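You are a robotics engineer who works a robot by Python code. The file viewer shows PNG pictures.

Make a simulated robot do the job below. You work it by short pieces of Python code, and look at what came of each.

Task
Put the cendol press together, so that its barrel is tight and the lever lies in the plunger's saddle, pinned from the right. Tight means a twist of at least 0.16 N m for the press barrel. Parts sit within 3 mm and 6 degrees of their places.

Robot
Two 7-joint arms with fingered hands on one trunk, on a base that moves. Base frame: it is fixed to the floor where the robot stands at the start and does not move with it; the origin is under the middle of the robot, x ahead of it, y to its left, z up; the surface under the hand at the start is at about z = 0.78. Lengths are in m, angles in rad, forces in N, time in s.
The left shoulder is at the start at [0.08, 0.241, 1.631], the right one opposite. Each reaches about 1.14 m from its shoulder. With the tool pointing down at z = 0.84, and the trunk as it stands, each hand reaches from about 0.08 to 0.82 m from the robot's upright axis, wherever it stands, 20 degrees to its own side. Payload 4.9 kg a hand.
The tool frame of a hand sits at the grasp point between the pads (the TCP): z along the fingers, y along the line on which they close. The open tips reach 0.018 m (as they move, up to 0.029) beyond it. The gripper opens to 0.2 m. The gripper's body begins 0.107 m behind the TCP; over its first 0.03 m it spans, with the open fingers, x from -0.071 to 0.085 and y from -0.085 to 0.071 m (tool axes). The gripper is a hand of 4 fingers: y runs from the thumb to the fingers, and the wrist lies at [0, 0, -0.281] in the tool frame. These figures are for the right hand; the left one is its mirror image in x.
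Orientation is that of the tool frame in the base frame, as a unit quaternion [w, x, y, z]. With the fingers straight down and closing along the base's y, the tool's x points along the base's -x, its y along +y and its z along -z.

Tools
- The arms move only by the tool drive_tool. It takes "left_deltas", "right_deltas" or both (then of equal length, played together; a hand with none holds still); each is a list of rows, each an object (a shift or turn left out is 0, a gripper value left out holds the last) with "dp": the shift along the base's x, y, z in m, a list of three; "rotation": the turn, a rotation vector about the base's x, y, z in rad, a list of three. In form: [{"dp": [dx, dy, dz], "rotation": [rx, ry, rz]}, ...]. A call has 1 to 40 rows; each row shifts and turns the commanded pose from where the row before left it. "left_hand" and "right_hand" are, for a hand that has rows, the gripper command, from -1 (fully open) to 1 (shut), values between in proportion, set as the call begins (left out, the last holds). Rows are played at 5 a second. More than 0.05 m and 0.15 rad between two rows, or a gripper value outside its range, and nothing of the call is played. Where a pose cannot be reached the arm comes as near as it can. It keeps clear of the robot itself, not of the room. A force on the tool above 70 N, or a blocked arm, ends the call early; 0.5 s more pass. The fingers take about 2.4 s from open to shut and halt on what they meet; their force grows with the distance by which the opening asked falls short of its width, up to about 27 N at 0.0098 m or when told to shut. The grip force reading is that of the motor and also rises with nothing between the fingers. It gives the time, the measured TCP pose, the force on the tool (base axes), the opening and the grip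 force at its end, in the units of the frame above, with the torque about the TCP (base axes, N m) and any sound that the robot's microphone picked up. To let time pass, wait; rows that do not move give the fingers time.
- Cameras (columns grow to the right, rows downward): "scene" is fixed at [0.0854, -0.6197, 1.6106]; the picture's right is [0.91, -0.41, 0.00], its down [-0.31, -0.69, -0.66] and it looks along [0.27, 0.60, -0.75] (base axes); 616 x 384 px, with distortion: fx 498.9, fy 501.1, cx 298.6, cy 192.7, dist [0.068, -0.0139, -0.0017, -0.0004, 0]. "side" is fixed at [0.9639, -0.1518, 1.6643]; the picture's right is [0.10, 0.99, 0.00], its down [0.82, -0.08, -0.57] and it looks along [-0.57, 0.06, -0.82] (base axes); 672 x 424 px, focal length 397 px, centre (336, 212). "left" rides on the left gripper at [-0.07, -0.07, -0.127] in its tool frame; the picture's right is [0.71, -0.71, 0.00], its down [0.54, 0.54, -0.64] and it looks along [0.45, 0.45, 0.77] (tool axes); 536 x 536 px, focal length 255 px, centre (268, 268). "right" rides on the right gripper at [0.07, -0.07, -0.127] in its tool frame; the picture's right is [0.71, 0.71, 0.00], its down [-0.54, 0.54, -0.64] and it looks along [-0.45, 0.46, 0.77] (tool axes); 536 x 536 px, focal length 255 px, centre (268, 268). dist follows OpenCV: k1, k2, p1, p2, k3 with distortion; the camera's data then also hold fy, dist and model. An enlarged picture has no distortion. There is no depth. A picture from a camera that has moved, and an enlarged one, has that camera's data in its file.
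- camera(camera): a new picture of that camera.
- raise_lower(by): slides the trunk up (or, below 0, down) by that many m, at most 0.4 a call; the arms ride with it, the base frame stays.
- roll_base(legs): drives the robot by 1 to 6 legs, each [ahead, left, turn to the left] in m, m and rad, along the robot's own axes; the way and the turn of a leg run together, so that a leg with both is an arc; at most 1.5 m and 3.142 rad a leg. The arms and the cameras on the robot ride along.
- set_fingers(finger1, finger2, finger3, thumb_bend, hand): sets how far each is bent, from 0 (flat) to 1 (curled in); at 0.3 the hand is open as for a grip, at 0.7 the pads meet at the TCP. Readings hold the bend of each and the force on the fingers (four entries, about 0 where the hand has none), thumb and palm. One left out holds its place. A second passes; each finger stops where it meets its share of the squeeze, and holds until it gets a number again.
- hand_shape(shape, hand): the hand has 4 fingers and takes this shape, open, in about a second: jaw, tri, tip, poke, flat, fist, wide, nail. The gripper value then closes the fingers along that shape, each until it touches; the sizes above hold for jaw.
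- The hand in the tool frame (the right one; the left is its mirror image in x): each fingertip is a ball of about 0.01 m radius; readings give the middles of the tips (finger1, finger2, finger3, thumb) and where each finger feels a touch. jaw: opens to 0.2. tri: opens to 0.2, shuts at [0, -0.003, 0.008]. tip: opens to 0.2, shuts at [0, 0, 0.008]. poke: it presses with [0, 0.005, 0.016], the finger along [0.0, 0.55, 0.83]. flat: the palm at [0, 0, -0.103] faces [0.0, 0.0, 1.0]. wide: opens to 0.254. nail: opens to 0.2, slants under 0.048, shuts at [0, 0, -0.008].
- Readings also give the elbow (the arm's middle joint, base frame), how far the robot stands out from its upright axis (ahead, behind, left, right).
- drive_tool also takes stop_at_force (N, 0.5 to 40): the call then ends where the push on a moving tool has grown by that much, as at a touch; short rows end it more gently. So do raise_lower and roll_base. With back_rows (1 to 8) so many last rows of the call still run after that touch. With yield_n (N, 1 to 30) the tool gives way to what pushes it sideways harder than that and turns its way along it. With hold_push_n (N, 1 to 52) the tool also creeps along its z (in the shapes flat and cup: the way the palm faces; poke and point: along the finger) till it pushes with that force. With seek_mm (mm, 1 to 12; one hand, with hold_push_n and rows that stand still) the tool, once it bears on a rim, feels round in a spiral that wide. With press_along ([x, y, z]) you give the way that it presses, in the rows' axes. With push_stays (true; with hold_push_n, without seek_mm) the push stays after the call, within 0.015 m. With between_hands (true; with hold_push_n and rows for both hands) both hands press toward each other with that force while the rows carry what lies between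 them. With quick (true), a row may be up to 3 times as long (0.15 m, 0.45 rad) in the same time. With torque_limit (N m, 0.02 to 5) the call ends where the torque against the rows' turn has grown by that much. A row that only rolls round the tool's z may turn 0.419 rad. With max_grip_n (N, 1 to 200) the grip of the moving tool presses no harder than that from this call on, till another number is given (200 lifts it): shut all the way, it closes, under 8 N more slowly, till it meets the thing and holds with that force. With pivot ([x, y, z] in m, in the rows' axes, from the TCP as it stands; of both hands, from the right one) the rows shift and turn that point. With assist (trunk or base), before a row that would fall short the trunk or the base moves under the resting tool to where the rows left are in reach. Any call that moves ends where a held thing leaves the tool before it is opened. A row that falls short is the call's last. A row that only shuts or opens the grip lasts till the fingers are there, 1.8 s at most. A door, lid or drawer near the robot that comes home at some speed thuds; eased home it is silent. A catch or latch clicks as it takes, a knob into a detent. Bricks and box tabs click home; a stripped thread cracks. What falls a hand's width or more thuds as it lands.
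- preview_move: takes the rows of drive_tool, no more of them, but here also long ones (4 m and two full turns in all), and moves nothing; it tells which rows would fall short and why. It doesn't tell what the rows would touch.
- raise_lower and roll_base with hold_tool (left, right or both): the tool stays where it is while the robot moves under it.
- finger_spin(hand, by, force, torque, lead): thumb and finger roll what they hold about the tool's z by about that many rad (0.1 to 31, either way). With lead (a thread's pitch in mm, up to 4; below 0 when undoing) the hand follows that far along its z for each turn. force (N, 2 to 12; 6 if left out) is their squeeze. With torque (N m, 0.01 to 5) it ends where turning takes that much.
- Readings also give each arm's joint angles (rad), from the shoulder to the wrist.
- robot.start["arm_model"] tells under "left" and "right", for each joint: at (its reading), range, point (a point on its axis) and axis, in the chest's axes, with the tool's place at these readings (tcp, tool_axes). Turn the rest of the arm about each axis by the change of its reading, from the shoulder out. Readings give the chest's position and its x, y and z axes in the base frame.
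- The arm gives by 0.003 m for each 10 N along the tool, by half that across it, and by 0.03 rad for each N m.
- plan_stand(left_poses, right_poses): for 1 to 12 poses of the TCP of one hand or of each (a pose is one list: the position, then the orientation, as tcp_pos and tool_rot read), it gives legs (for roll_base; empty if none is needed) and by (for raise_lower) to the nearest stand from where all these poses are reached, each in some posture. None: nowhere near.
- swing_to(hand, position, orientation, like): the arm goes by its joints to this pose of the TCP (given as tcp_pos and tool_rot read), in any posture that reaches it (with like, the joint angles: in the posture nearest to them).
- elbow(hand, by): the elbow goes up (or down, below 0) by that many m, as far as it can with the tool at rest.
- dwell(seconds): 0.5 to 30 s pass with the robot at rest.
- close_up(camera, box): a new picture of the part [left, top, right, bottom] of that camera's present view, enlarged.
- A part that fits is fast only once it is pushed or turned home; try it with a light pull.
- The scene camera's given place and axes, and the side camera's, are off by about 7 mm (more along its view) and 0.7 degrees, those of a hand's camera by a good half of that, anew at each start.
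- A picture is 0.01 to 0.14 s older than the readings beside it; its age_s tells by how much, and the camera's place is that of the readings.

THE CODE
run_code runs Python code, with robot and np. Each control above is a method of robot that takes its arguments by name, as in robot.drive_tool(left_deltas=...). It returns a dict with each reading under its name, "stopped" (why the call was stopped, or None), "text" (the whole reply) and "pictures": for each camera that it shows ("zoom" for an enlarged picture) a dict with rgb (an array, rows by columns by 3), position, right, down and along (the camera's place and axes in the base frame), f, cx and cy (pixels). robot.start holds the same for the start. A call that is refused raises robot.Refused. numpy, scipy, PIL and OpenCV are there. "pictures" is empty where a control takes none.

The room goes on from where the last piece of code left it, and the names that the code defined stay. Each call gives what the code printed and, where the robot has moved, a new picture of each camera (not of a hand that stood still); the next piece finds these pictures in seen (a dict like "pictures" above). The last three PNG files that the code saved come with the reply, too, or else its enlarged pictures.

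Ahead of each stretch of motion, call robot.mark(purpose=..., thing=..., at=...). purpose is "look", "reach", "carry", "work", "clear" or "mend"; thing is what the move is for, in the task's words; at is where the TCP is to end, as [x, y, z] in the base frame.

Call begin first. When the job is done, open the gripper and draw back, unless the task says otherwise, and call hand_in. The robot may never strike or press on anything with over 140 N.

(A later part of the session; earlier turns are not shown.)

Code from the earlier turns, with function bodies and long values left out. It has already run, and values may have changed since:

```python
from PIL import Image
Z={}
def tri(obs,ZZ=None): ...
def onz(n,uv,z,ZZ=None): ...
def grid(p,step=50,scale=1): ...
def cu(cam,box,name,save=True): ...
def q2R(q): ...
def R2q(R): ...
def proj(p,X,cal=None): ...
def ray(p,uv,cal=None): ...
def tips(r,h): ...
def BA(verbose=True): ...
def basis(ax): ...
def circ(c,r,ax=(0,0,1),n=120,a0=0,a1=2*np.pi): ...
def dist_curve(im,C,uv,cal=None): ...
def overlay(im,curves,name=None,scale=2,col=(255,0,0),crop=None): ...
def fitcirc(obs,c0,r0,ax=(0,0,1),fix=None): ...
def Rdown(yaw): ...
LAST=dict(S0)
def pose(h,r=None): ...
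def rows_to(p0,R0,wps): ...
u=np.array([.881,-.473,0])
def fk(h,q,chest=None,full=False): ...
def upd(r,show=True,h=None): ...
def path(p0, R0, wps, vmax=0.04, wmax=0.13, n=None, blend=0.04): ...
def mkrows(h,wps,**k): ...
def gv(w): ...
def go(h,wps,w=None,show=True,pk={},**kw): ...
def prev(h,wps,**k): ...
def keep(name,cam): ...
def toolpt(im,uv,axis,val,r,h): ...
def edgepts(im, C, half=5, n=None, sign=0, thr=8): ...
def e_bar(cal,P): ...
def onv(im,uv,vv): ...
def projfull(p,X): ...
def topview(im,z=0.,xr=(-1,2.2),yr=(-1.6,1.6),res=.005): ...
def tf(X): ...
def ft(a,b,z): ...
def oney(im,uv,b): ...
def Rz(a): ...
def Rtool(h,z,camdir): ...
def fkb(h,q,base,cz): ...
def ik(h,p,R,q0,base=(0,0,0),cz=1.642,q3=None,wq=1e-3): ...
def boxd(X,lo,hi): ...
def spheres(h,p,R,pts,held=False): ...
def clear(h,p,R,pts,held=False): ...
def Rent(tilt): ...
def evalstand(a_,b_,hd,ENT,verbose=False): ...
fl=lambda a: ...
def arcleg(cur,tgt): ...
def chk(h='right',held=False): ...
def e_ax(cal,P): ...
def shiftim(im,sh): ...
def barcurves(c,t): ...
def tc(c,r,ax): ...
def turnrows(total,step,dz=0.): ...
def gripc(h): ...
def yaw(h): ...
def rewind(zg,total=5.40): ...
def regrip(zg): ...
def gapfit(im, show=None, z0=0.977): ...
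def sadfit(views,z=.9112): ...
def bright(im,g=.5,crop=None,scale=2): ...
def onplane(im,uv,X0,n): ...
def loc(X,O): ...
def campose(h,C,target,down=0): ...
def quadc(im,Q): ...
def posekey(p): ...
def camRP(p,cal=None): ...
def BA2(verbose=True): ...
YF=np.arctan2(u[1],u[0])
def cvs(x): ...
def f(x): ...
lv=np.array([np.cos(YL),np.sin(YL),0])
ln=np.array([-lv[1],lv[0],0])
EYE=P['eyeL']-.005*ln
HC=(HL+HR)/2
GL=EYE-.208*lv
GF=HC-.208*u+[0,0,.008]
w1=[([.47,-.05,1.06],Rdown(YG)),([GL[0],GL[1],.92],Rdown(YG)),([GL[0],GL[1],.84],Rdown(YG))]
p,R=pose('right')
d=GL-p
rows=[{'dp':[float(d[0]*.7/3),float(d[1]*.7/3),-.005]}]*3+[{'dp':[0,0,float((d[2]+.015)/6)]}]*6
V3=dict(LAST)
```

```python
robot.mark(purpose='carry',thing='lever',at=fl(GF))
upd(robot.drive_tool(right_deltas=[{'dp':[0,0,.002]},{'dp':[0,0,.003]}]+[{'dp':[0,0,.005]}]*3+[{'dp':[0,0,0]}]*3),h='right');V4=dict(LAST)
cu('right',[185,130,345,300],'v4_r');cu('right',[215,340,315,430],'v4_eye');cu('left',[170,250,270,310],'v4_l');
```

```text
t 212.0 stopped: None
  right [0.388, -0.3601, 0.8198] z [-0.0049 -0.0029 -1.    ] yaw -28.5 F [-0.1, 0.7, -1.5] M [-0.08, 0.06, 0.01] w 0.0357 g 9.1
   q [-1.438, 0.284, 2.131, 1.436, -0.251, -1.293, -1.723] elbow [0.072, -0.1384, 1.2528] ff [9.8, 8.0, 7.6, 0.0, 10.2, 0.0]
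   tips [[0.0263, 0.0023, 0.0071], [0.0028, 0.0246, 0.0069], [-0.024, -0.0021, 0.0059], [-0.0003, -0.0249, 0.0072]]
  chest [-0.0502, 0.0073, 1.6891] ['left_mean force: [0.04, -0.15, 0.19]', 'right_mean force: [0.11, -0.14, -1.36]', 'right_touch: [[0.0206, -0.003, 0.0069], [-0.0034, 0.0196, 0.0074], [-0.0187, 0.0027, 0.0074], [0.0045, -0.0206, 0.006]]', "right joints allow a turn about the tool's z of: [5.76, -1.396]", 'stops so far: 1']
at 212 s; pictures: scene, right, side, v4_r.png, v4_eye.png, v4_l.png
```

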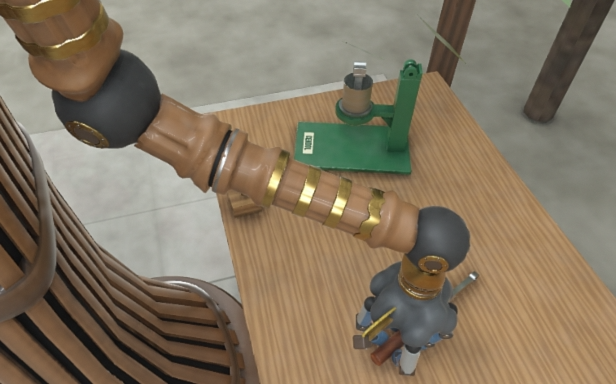

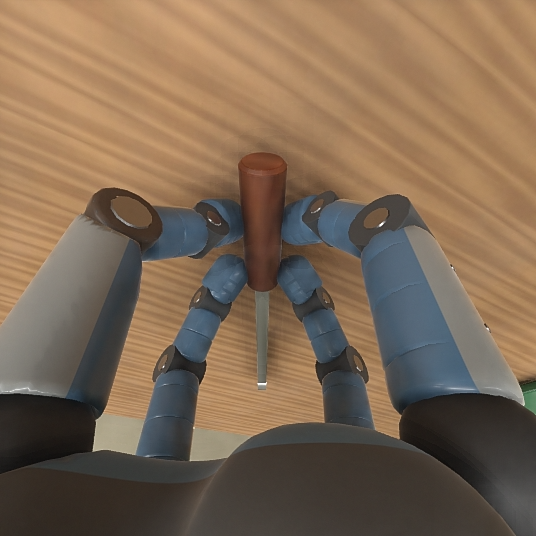

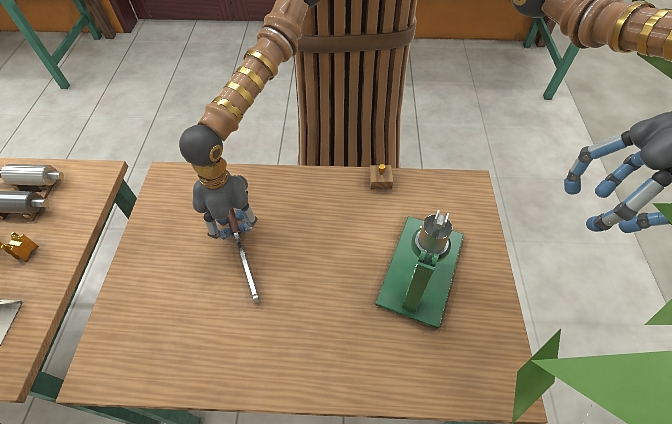

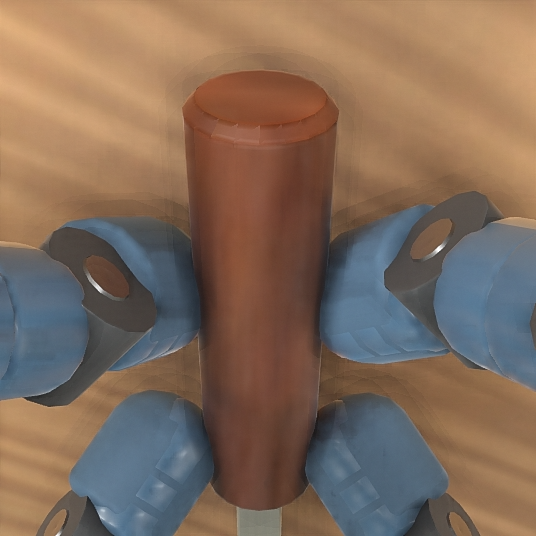

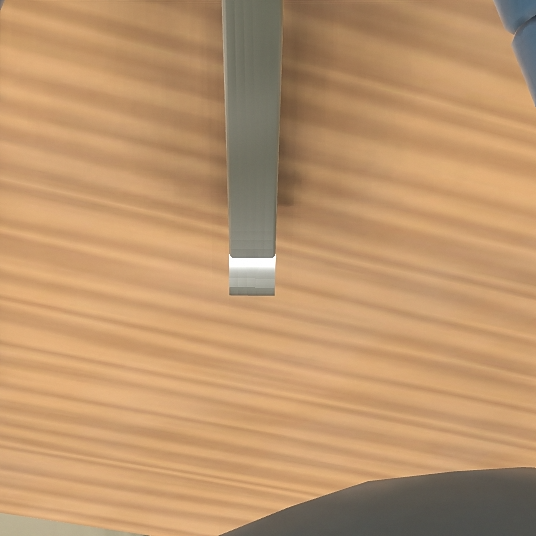

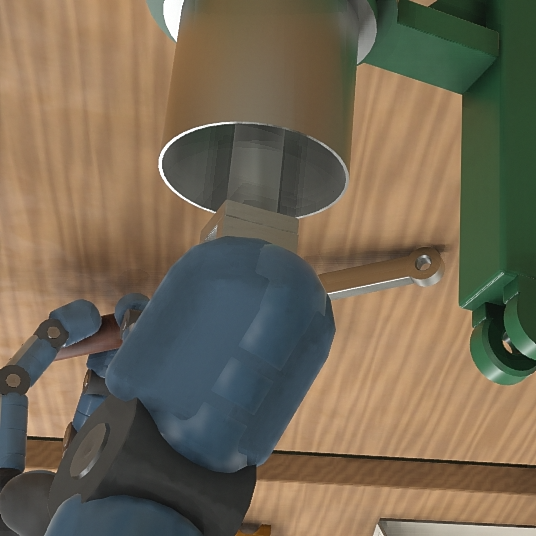

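```python
def eyepos_r(im,uv,r):
    # the step between bar and eye (top face), at its known distance from the grip
    p,R=pose('right',r);G=p+R@np.array([0,0,.0073]);o,d=ray(im,uv);L=np.hypot(LG-.0093,.0075)
    bq=2*d@(o-G);c=(o-G)@(o-G)-L*L;t=(-bq+np.sqrt(bq*bq-4*c))/2;X=o+t*d;w=X-G
    pitch=np.arcsin(w[2]/L)-np.arctan2(.0075,LG-.0093);az=np.arctan2(w[1],w[0])
    return G+LG*np.array([np.cos(pitch)*np.cos(az),np.cos(pitch)*np.sin(az),np.sin(pitch)]),np.degrees(pitch),np.degrees(az)
LG=float((EYE-pose('right',V3)[0])@lv);print(LG)
print(eyepos_r('v3_eye',(261,349),V3),eyepos_r('v4_eye',(252,257),V4))
print('left cam',onplane('v4_l',(424,262),EYE+ln*.005,ln))
for i in range(3):
    upd(robot.dwell(seconds=.5),show=False);print(LAST['right_moment'],np.array(LAST['right_moment'])@ln,LAST.get('right_mean force'),LAST['right_finger forces'])
cu('right',[215,340,315,430],'v5_eye');cu('side',[200,235,312,316],'v5_d');
```

```text
0.20738269599878237
(array([ 0.5867, -0.3014,  0.7913]), np.float64(0.03671465068741403), np.float64(16.337606786857744)) (array([ 0.5868, -0.3042,  0.7933]), np.float64(-5.310858276464821), np.float64(15.700434347218163))
left cam [ 0.5867 -0.2959  0.7918]
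[-0.02, 0.09, 0.03] 0.09198743169181424 [-0.13, 0.3, -1.58] [9.8, 8.2, 7.6, 0.0, 10.3, 0.0]
[0.0, 0.08, 0.0] 0.07675364529348622 [-0.36, -0.53, -1.21] [9.9, 8.1, 7.5, 0.0, 10.2, 0.0]
[-0.01, 0.09, 0.03] 0.08916764132349311 [-0.57, -0.12, -1.32] [9.9, 8.3, 7.6, 0.0, 10.3, 0.0]
at 214 s; pictures: scene, side, v5_eye.png, v5_d.png
```

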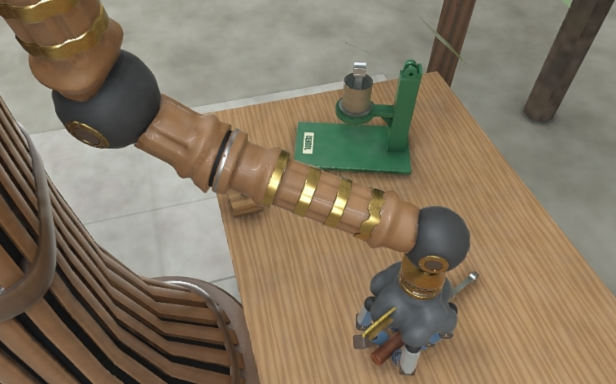

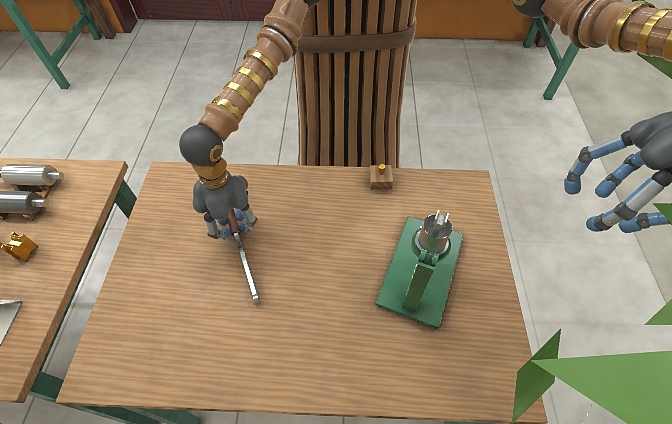

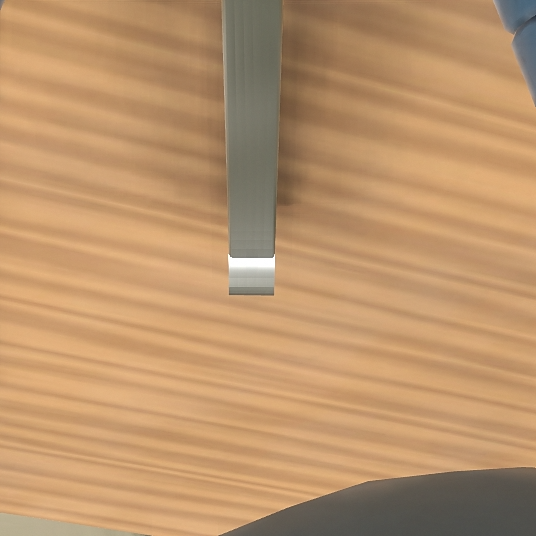

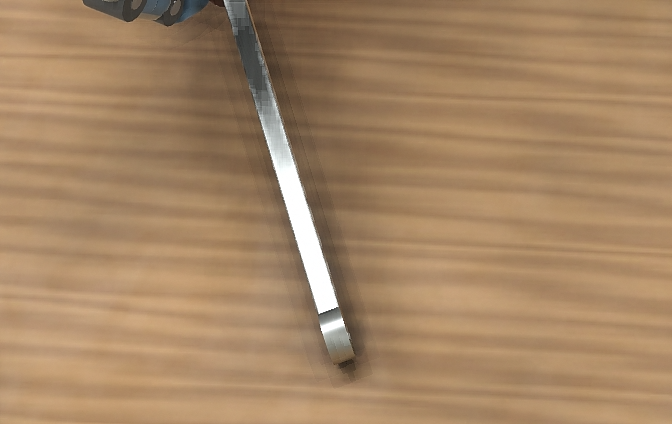

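```python
upd(robot.drive_tool(right_deltas=[{'dp':[0,0,.003]}]+[{'dp':[0,0,.004]}]*3+[{'dp':[0,0,0]}]*4),h='right');V6=dict(LAST)
cu('right',[215,340,315,430],'v6_eye');cu('left',[170,250,270,310],'v6_l');cu('right',[185,130,345,300],'v6_r');
```

```text
t 215.2 stopped: None
  right [0.3874, -0.3594, 0.8345] z [-0.0049 -0.0029 -1.    ] yaw -28.4 F [0.1, 0.7, -2.4] M [-0.01, 0.13, 0.01] w 0.0356 g 8.9
   q [-1.449, 0.305, 2.15, 1.485, -0.264, -1.325, -1.742] elbow [0.0713, -0.1303, 1.2606] ff [10.3, 8.1, 7.3, 0.0, 10.9, 0.1]
   tips [[0.0246, 0.0022, 0.007], [0.0007, 0.0252, 0.0072], [-0.0238, -0.0007, 0.0072], [-0.0003, -0.0249, 0.0072]]
  chest [-0.05, 0.0074, 1.6891] ['left_mean force: [-0.08, -0.11, 0.08]', 'right_mean force: [-0.06, 0.35, -1.72]', 'right_touch: [[0.02, -0.0021, 0.0059], [-0.004, 0.0207, 0.0089], [-0.0193, 0.004, 0.0083], [0.0055, -0.0197, 0.0054]]', "right joints allow a turn about the tool's z of: [5.76, -1.396]", 'stops so far: 1']
at 215 s; pictures: scene, right, side, v6_eye.png, v6_l.png, v6_r.png
```

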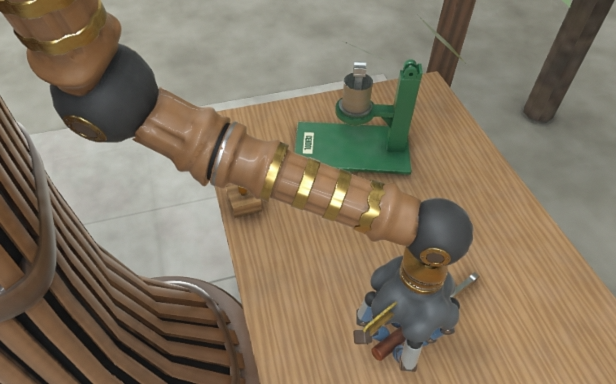

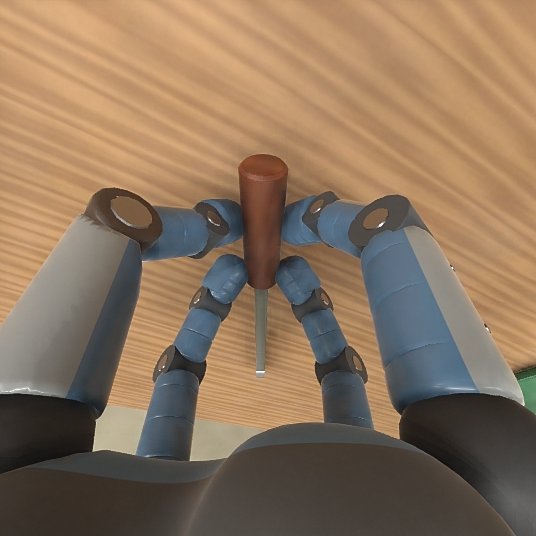

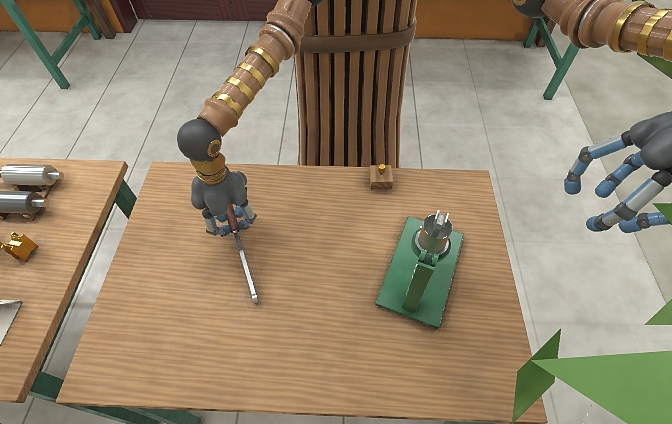

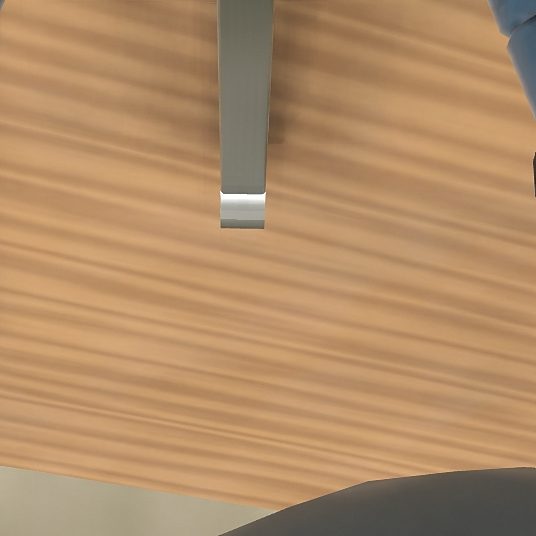

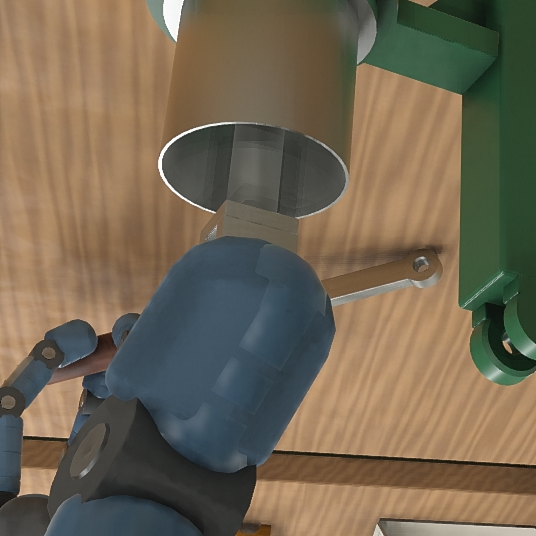

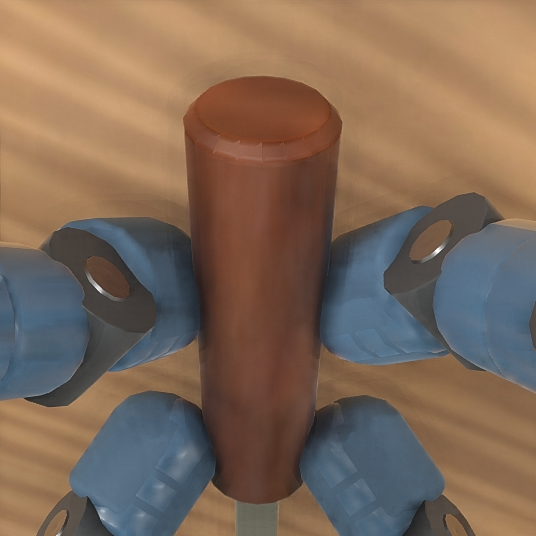

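```python
print(eyepos_r('v6_eye',(243,193),V6))
p,R=pose('right')
robot.mark(purpose='mend',thing='lever',at=[float(p[0]),float(p[1]),.7995])
dz=.7995-p[2]
upd(robot.drive_tool(right_deltas=[{'dp':[0,0,float(dz*w)]} for w in np.array([3,5,5,5,5,4,3,3,2])/35],stop_at_force=6),h='right')
cu('right',[215,340,315,430],'v7_eye');cu('right',[185,130,345,300],'v7_r');V7=dict(LAST)
```

```text
(array([ 0.5846, -0.3053,  0.7929]), np.float64(-9.527534452374235), np.float64(15.352678637399773))
t 217.7 stopped: stopped in row 9 (right hand): the force on the tool changed by as much as was asked; the commanded pose now lies on the row's line, as far along as the tool got
  right [0.3872, -0.36, 0.8022] z [ 0.0004 -0.0063 -1.    ] yaw -28.7 F [-0.6, -0.1, -0.4] M [0.05, -0.18, 0.06] w 0.0353 g 9.0
   q [-1.417, 0.272, 2.112, 1.381, -0.248, -1.241, -1.707] elbow [0.0729, -0.1426, 1.2534] ff [9.1, 10.4, 9.1, 0.0, 9.7, 0.1]
   tips [[0.0251, 0.0011, 0.0075], [0.0007, 0.0252, 0.0072], [-0.0239, -0.0021, 0.0059], [-0.0003, -0.0249, 0.0072]]
  chest [-0.0501, 0.0074, 1.6891] ['right_touch: [[0.0211, -0.0042, 0.0086], [-0.0039, 0.0197, 0.0075], [-0.0183, 0.0034, 0.0079], [0.0045, -0.0203, 0.0093]]', "right joints allow a turn about the tool's z of: [5.76, -1.396]", 'stops so far: 1', "stopped in row 9 (right hand): the force on the tool changed by as much as was asked; the commanded pose now lies on the row's line, as far along as the tool got"]
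at 218 s; pictures: scene, right, side, v7_eye.png, v7_r.png
```

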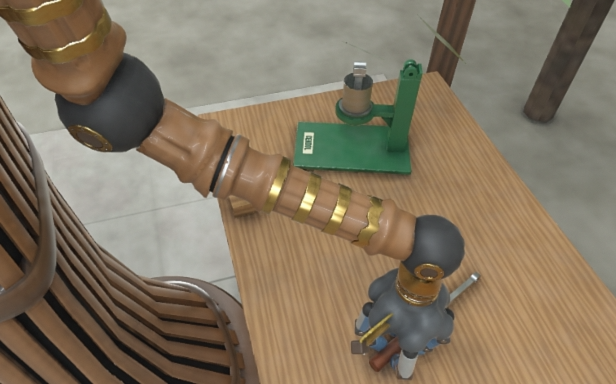

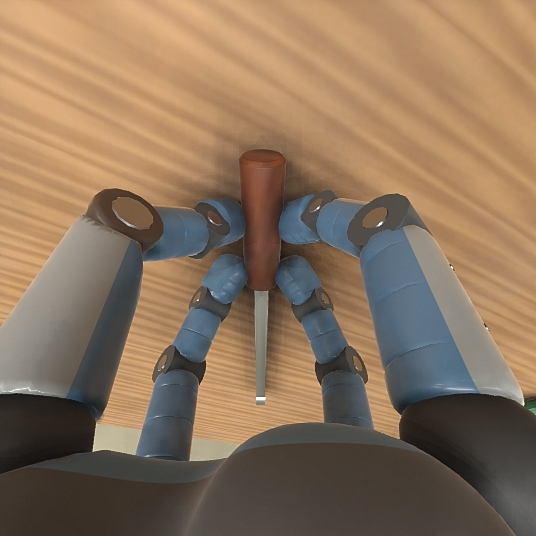

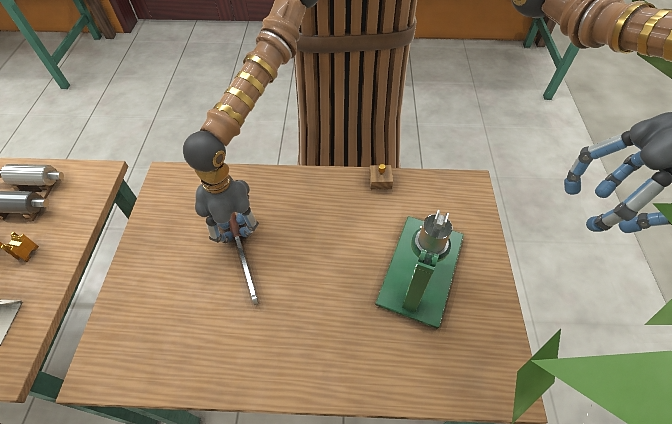

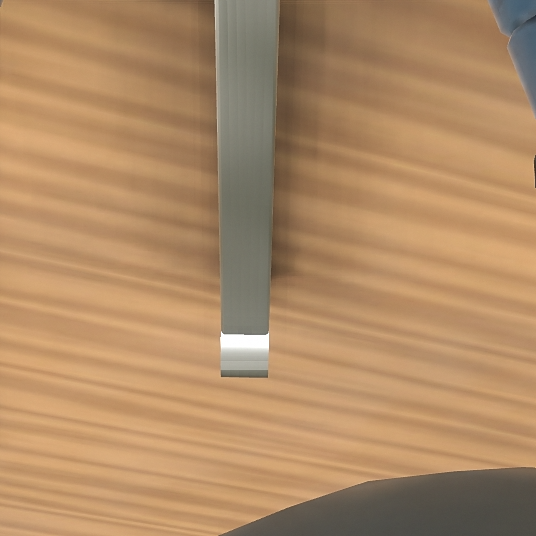

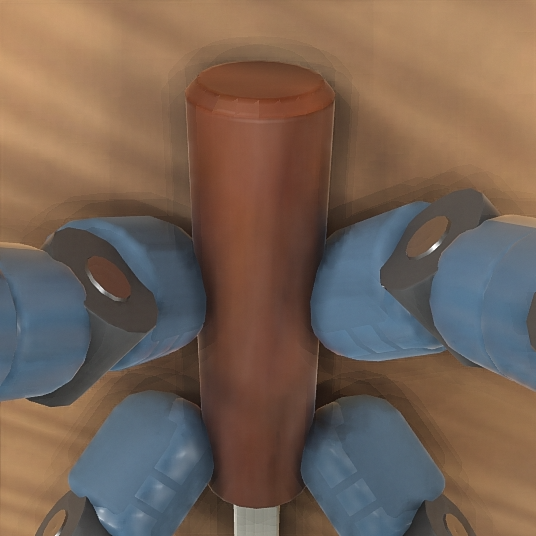

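```python
E2,_,az=eyepos_r('v7_eye',(245,334),V7);print(E2,az)
YL=np.radians(az);lv=np.array([np.cos(YL),np.sin(YL),0]);ln=np.array([-lv[1],lv[0],0])
G2=E2-.056*lv;p,R=pose('right')
robot.mark(purpose='reach',thing='lever',at=[float(G2[0]),float(G2[1]),.8])
rows=[{'dp':[0,0,0]}]*3+mkrows('right',[(p+[0,0,.033],R),([G2[0],G2[1],.832],Rdown(YL-np.pi/4))],vmax=.028,blend=.012)
upd(robot.drive_tool(right_deltas=rows,right_hand=gv(.052)),h='right');V8=dict(LAST)
cu('right',[185,170,345,330],'v8_r');cu('right',[185,0,345,160],'v8_r2');cu('side',[200,235,312,316],'v8_d');
```

```text
[ 0.5871 -0.3049  0.7935] 15.433413285820942
t 221.6 stopped: None
  right [0.5345, -0.3186, 0.8303] z [ 0.0014 -0.0024 -1.    ] yaw -29.2 F [0.3, 0.7, 0.2] M [-0.02, 0.02, 0.03] w 0.0544 g 0.1
   q [-0.688, 0.398, 1.339, 1.122, -0.408, -1.241, -1.564] elbow [0.1914, -0.1539, 1.281] ff [0.0, 0.1, 0.0, 0.0, 0.1, 0.0]
   tips [[0.0353, 0.0, 0.0084], [-0.0001, 0.0352, 0.008], [-0.0364, 0.0004, 0.0071], [0.0003, -0.0359, 0.0074]]
  chest [-0.0486, 0.0064, 1.6902] ["right joints allow a turn about the tool's z of: [5.061, -1.571]", 'stops so far: 1']
at 222 s; pictures: scene, right, side, v8_r.png, v8_r2.png, v8_d.png
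```

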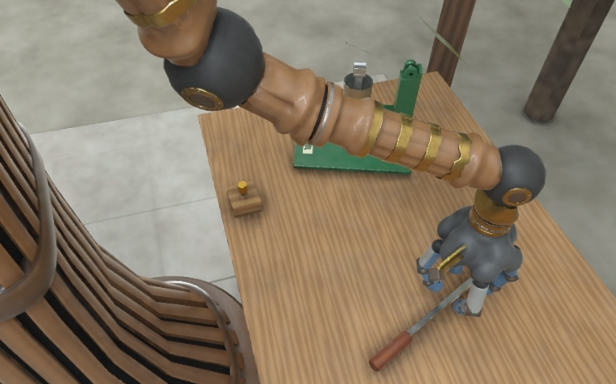

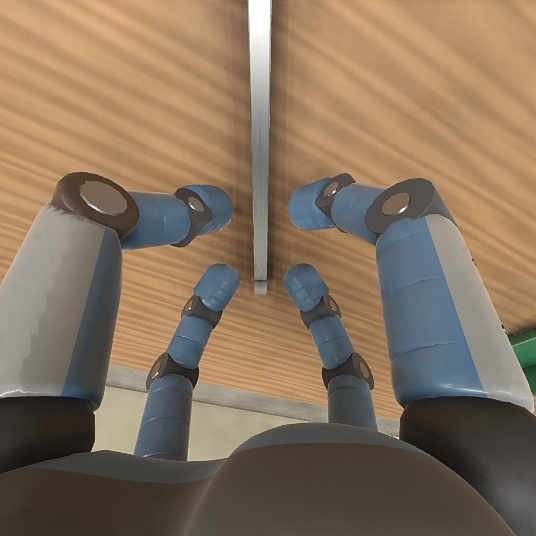

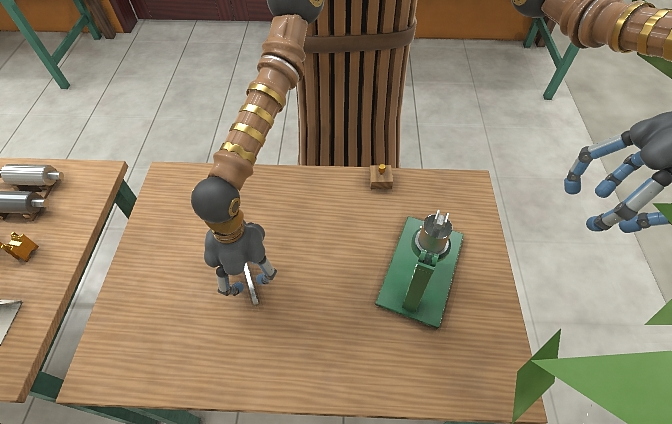

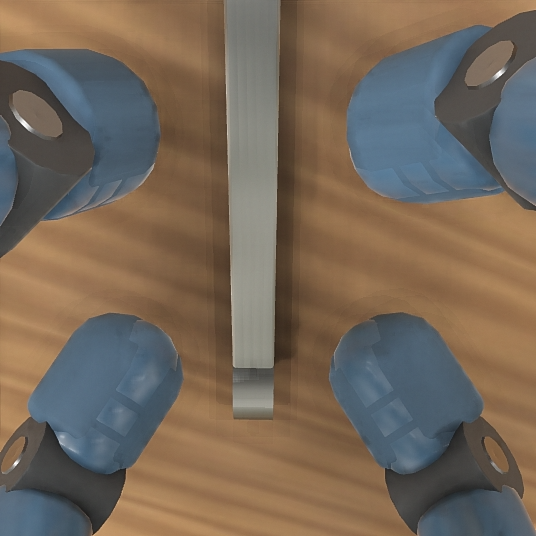

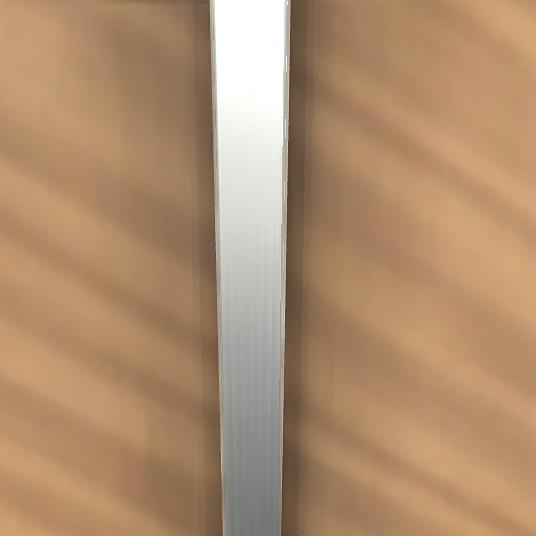

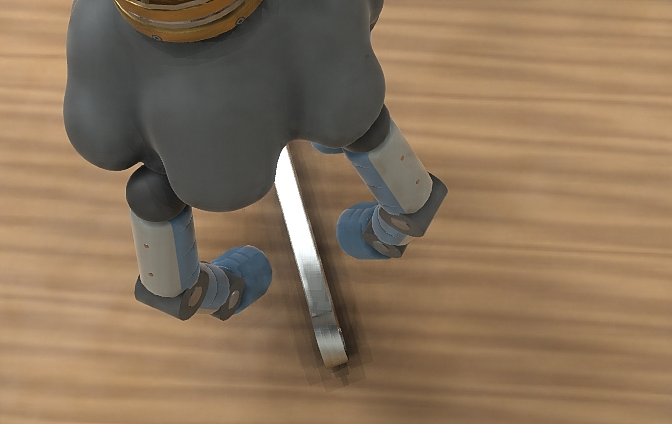

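```python
A_=onz('v8_r',(253.5,367),.799);B_=onz('v8_r2',(250,5),.799);YL=np.arctan2(*(A_-B_)[1::-1]);lv=np.array([np.cos(YL),np.sin(YL),0]);ln=np.array([-lv[1],lv[0],0])
E2=A_+.0093*lv;G2=E2-.056*lv;p,R=pose('right');d=np.array([G2[0],G2[1],.8005])-p;print(np.degrees(YL),E2,d,d@ln,np.degrees(yaw('right')+np.pi/4))
rows=[{'dp':[float(d[0]*.6/2),float(d[1]*.6/2),-.005]}]*2+[{'dp':[0,0,float((d[2]+.01)/5)]}]*5
upd(robot.drive_tool(right_deltas=rows,stop_at_force=4,right_hand=gv(.044)),h='right')
print((pose('right')[0]-E2)@ln,(pose('right')[0]-E2)@lv)
if pose('right')[0][2]<.8025:
    upd(robot.drive_tool(right_deltas=[{'dp':[0,0,0]}],right_hand=1,max_grip_n=14),h='right');V9=dict(LAST)
cu('right',[185,180,345,340],'v9_r');
```

```text
14.951929116611245 [ 0.5918 -0.3055  0.799 ] [ 0.0032 -0.0014 -0.0298] -0.002155962876026157 15.815987603767843
t 223.5 stopped: None
  right [0.5368, -0.3203, 0.8006] z [ 0.0014 -0.0024 -1.    ] yaw -29.2 F [-0.1, 0.7, -0.4] M [-0.02, 0.01, 0.01] w 0.0456 g 0.0
   q [-0.59, 0.431, 1.321, 0.986, -0.457, -1.136, -1.573] elbow [0.2086, -0.159, 1.2883] ff [0.1, 0.1, 0.0, 0.0, 0.0, 0.1]
   tips [[0.0323, -0.0003, 0.0081], [0.0005, 0.0324, 0.0085], [-0.0321, -0.0007, 0.0076], [-0.0006, -0.0306, 0.0082]]
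  chest [-0.0483, 0.0063, 1.6906] ["right joints allow a turn about the tool's z of: [5.061, -1.571]", 'stops so far: 1']
-7.989926023163461e-05 -0.0569541421820005
t 226.0 stopped: None
  right [0.5353, -0.3201, 0.8014] z [ 0.0014 -0.0024 -1.    ] yaw -29.2 F [-0.2, 0.1, 0.6] M [0.0, -0.03, -0.04] w 0.0179 g 10.0
   q [-0.6, 0.426, 1.325, 0.995, -0.452, -1.141, -1.573] elbow [0.2065, -0.1583, 1.2889] ff [8.7, 8.6, 7.6, 0.1, 8.4, 0.0]
   tips [[0.0144, 0.0017, 0.0062], [0.0019, 0.0143, 0.0076], [-0.015, -0.0036, 0.0057], [0.0004, -0.0167, 0.0074]]
  chest [-0.0483, 0.0063, 1.6906] ['left_mean force: [0.28, -0.01, 0.13]', 'right_mean force: [-0.03, 0.05, 0.06]', 'right_touch: [[0.0092, -0.0015, 0.0069], [-0.0014, 0.0081, 0.0067], [-0.0103, 0.0018, 0.0059], [0.0046, -0.0122, 0.0073]]', "right joints allow a turn about the tool's z of: [5.061, -1.571]", 'stops so far: 1']
at 226 s; pictures: scene, right, side, v9_r.png
```

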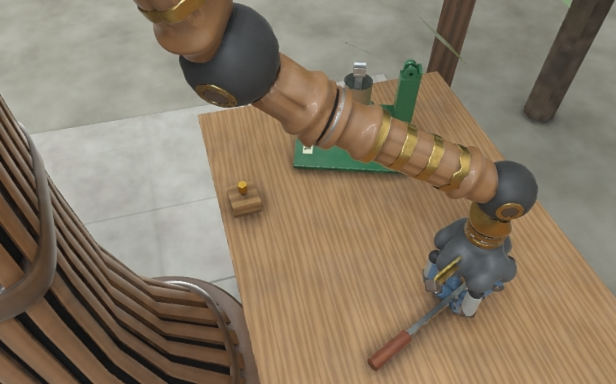

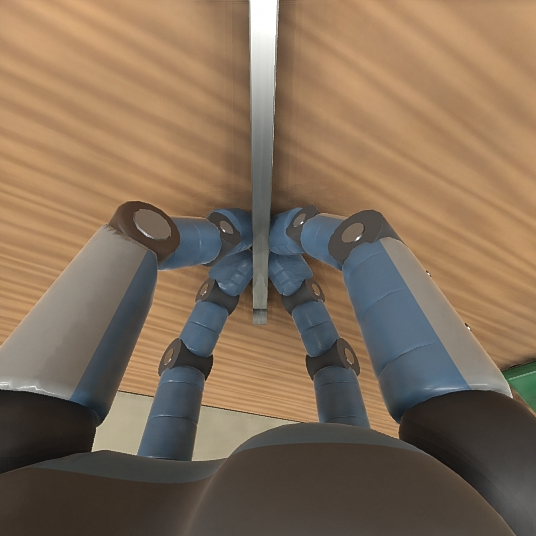

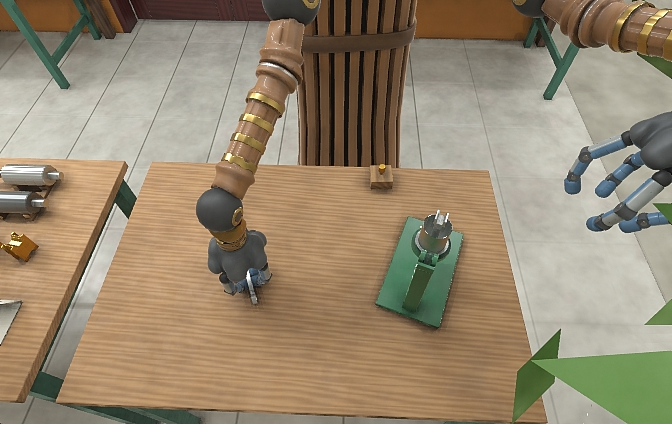

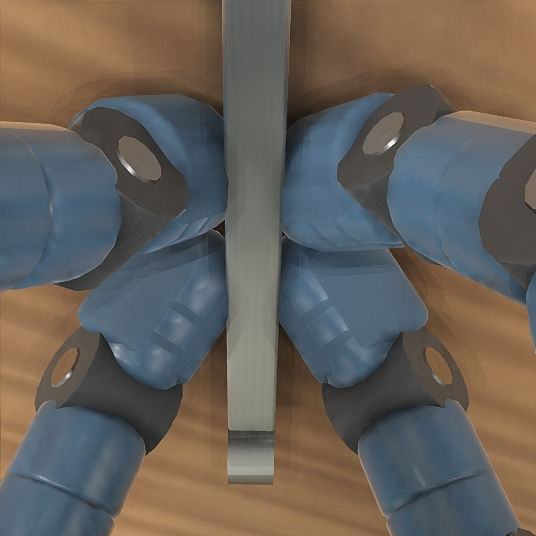

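```python
robot.mark(purpose='carry',thing='lever',at=fl(HC-.057*u+[0,0,.01]))
cu('scene',[355,315,457,384],'v9_s',save=False)
upd(robot.drive_tool(right_deltas=[{'dp':[0,0,.002]},{'dp':[0,0,.003]},{'dp':[0,0,.004]},{'dp':[0,0,.003]}]+[{'dp':[0,0,0]}]*4),h='right');V10=dict(LAST)
cu('right',[185,180,345,340],'v10_r');cu('scene',[355,315,457,384],'v10_s',save=False)
Image.fromarray(np.hstack([Z['v9_s']['rgb'],Z['v10_s']['rgb']])).save('o1.png')
```

```text
t 227.9 stopped: None
  right [0.5368, -0.3192, 0.8141] z [-0.0034  0.0029 -1.    ] yaw -29.2 F [-0.9, 0.1, -2.1] M [0.02, -0.08, 0.01] w 0.0184 g 14.3
   q [-0.628, 0.419, 1.328, 1.045, -0.435, -1.187, -1.574] elbow [0.2004, -0.1558, 1.2889] ff [14.6, 14.1, 13.5, 0.0, 13.9, 0.0]
   tips [[0.0148, 0.001, 0.0069], [0.0019, 0.0143, 0.0076], [-0.015, -0.0036, 0.0057], [0.0004, -0.0167, 0.0074]]
  chest [-0.0482, 0.0063, 1.6906] ['left_mean force: [-0.19, -0.18, 0.15]', 'right_mean force: [0.11, 0.34, -2.72]', 'right_touch: [[0.0096, -0.0029, 0.0068], [-0.0018, 0.0085, 0.0062], [-0.0099, 0.0016, 0.0059], [0.0053, -0.0131, 0.0075]]', "right joints allow a turn about the tool's z of: [5.061, -1.571]", 'stops so far: 1']
at 228 s; pictures: scene, right, side, v10_r.png, o1.png
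```

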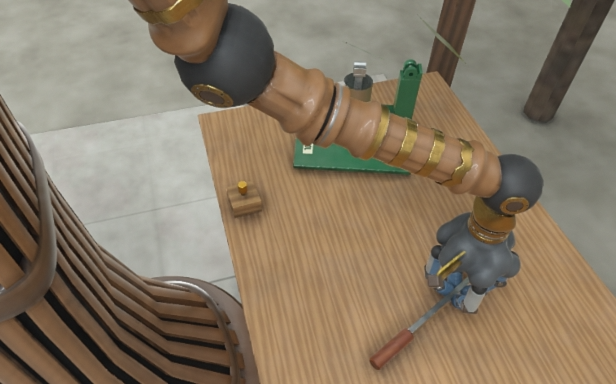

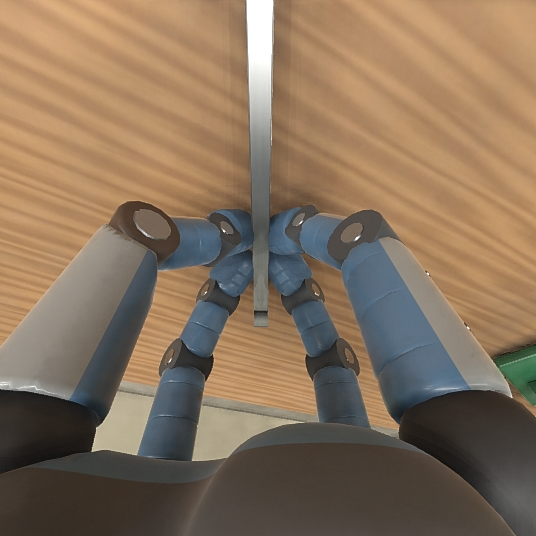

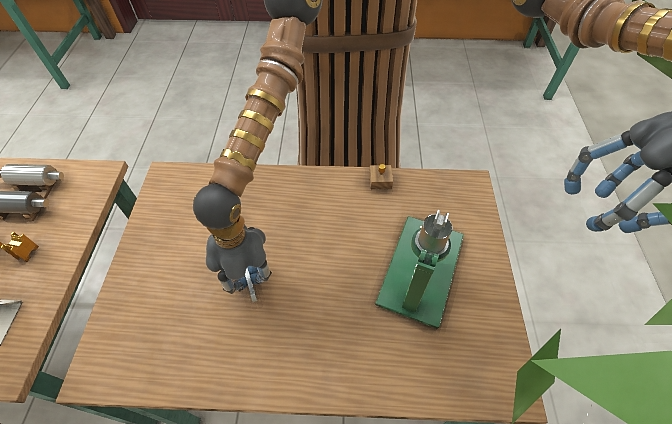

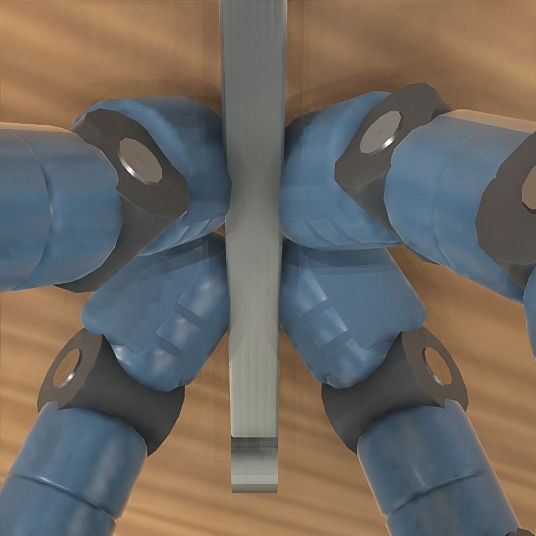

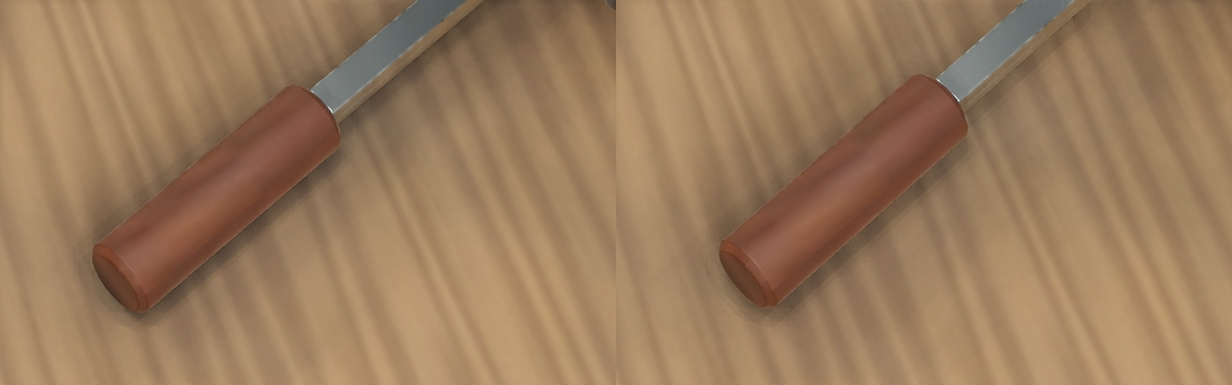

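```python
upd(robot.drive_tool(right_deltas=[{'dp':[0,0,.003]},{'dp':[0,0,.007]},{'dp':[0,0,.007]},{'dp':[0,0,.003]}]+[{'dp':[0,0,0]}]*4),h='right');V11=dict(LAST)
cu('right',[185,180,345,340],'v11_r');cu('scene',[355,305,457,374],'v11_s');cu('side',[185,195,315,315],'v11_d')
```

```text
t 230.6 stopped: None
  right [0.5372, -0.3205, 0.8348] z [-0.0034  0.0029 -1.    ] yaw -29.2 F [-0.3, 0.4, -2.9] M [0.04, -0.1, 0.01] w 0.0183 g 13.8
   q [-0.682, 0.401, 1.339, 1.126, -0.407, -1.25, -1.569] elbow [0.1932, -0.1506, 1.2827] ff [14.9, 16.0, 15.0, 0.0, 15.2, 0.0]
   tips [[0.0156, 0.0024, 0.0067], [0.0019, 0.0143, 0.0076], [-0.0153, -0.0019, 0.0063], [0.0003, -0.0159, 0.007]]
  chest [-0.0482, 0.0062, 1.6906] ['left_mean force: [0.18, 0.05, 0.04]', 'right_mean force: [-0.08, -0.04, -2.6]', 'right_touch: [[0.0104, -0.0033, 0.0067], [-0.0024, 0.0087, 0.0073], [-0.0109, 0.0017, 0.006], [0.0052, -0.0118, 0.0074]]', "right joints allow a turn about the tool's z of: [5.061, -1.571]", 'stops so far: 1']
at 231 s; pictures: scene, right, side, v11_r.png, v11_s.png, v11_d.png
```

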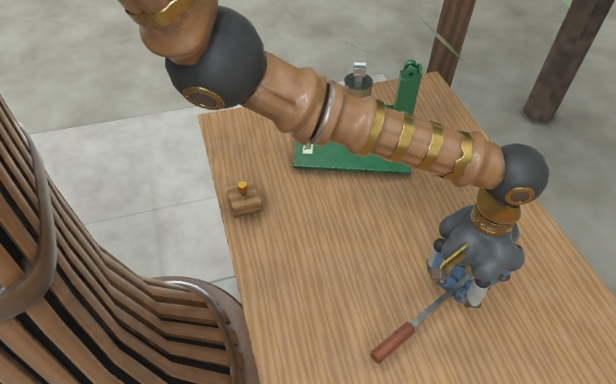

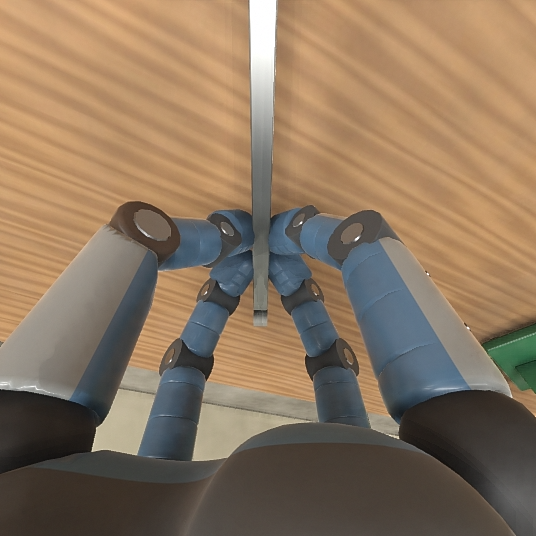

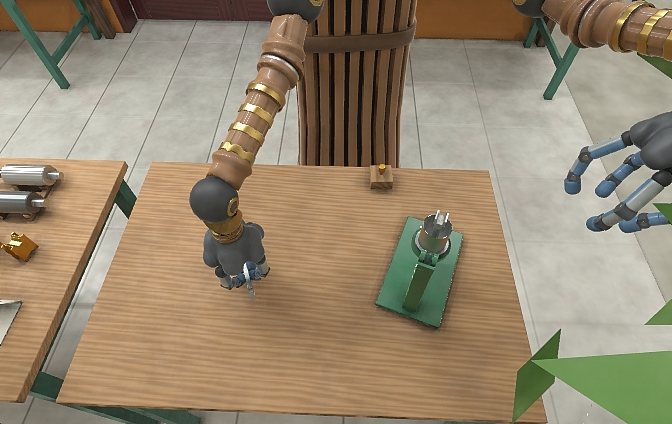

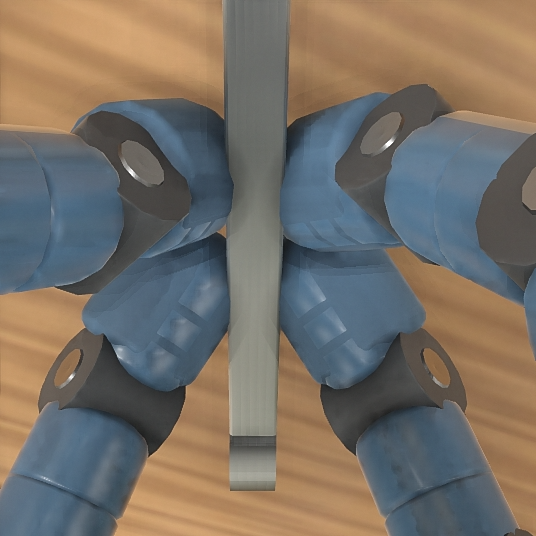

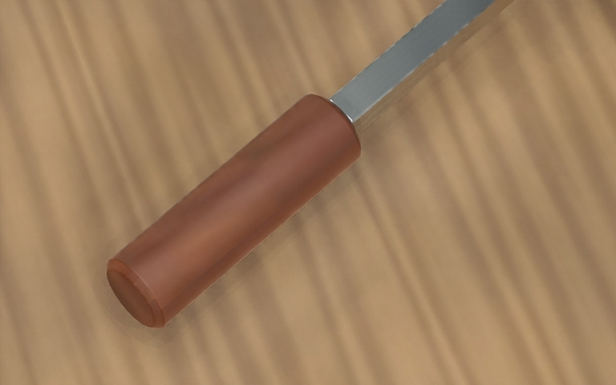

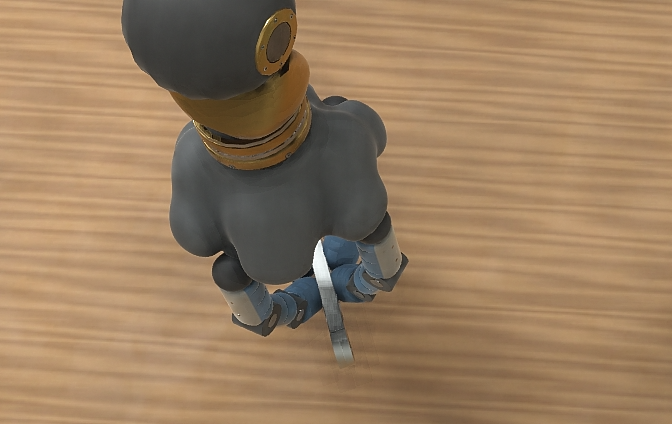

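```python
G3=HC-.056*u;YG2=YF-np.pi/4+np.radians(.6);Yn=yaw('right')
wr=[([.54,-.30,.96],Rdown(Yn+.15*(YG2-Yn))),([.56,-.14,1.07],Rdown(Yn+.7*(YG2-Yn))),([G3[0]-.005,G3[1]-.03,1.07],Rdown(YG2)),([G3[0],G3[1],1.053],Rdown(YG2))]
pk=dict(vmax=.025,blend=.025)
t=robot.preview_move(right_deltas=mkrows('right',wr,**pk))['text'];print(t)
if t.startswith('every row'):
    robot.mark(purpose='carry',thing='lever',at=[float(G3[0]),float(G3[1]),1.017])
    go('right',wr,pk=pk);W1=dict(LAST)
    cu('right',[195,230,335,370],'w1_r');cu('left',[215,265,325,375],'w1_l');cu('scene',[300,20,440,110],'w1_s')
```

```text
every row is in reach
right fingertips at the last pose, as now bent (base frame): [[0.58, 0.095, 1.045], [0.596, 0.086, 1.045], [0.585, 0.065, 1.046], [0.568, 0.076, 1.046]]
t 236.1 stopped: None
  right [0.5828, 0.081, 1.0515] z [ 0.0064 -0.0047 -1.    ] yaw -72.6 F [0.5, 0.4, -1.8] M [-0.07, -0.05, 0.0] w 0.018 g 14.1
   q [-1.265, 0.824, 1.438, 1.333, -0.819, -1.494, -0.351] elbow [0.1639, 0.07, 1.3875] ff [15.0, 16.2, 15.1, 0.0, 15.3, 0.0]
   tips [[0.0156, 0.0024, 0.0067], [0.0019, 0.0143, 0.0076], [-0.0153, -0.0019, 0.0063], [-0.0001, -0.0156, 0.007]]
  chest [-0.0481, 0.0099, 1.6902] ['right_touch: [[0.0101, -0.003, 0.0066], [-0.0022, 0.009, 0.0065], [-0.0098, 0.0021, 0.0061], [0.0054, -0.0118, 0.0074]]', "right joints allow a turn about the tool's z of: [3.491, -2.967]", 'stops so far: 1']
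at 236 s; pictures: scene, right, side, w1_r.png, w1_l.png, w1_s.png
```

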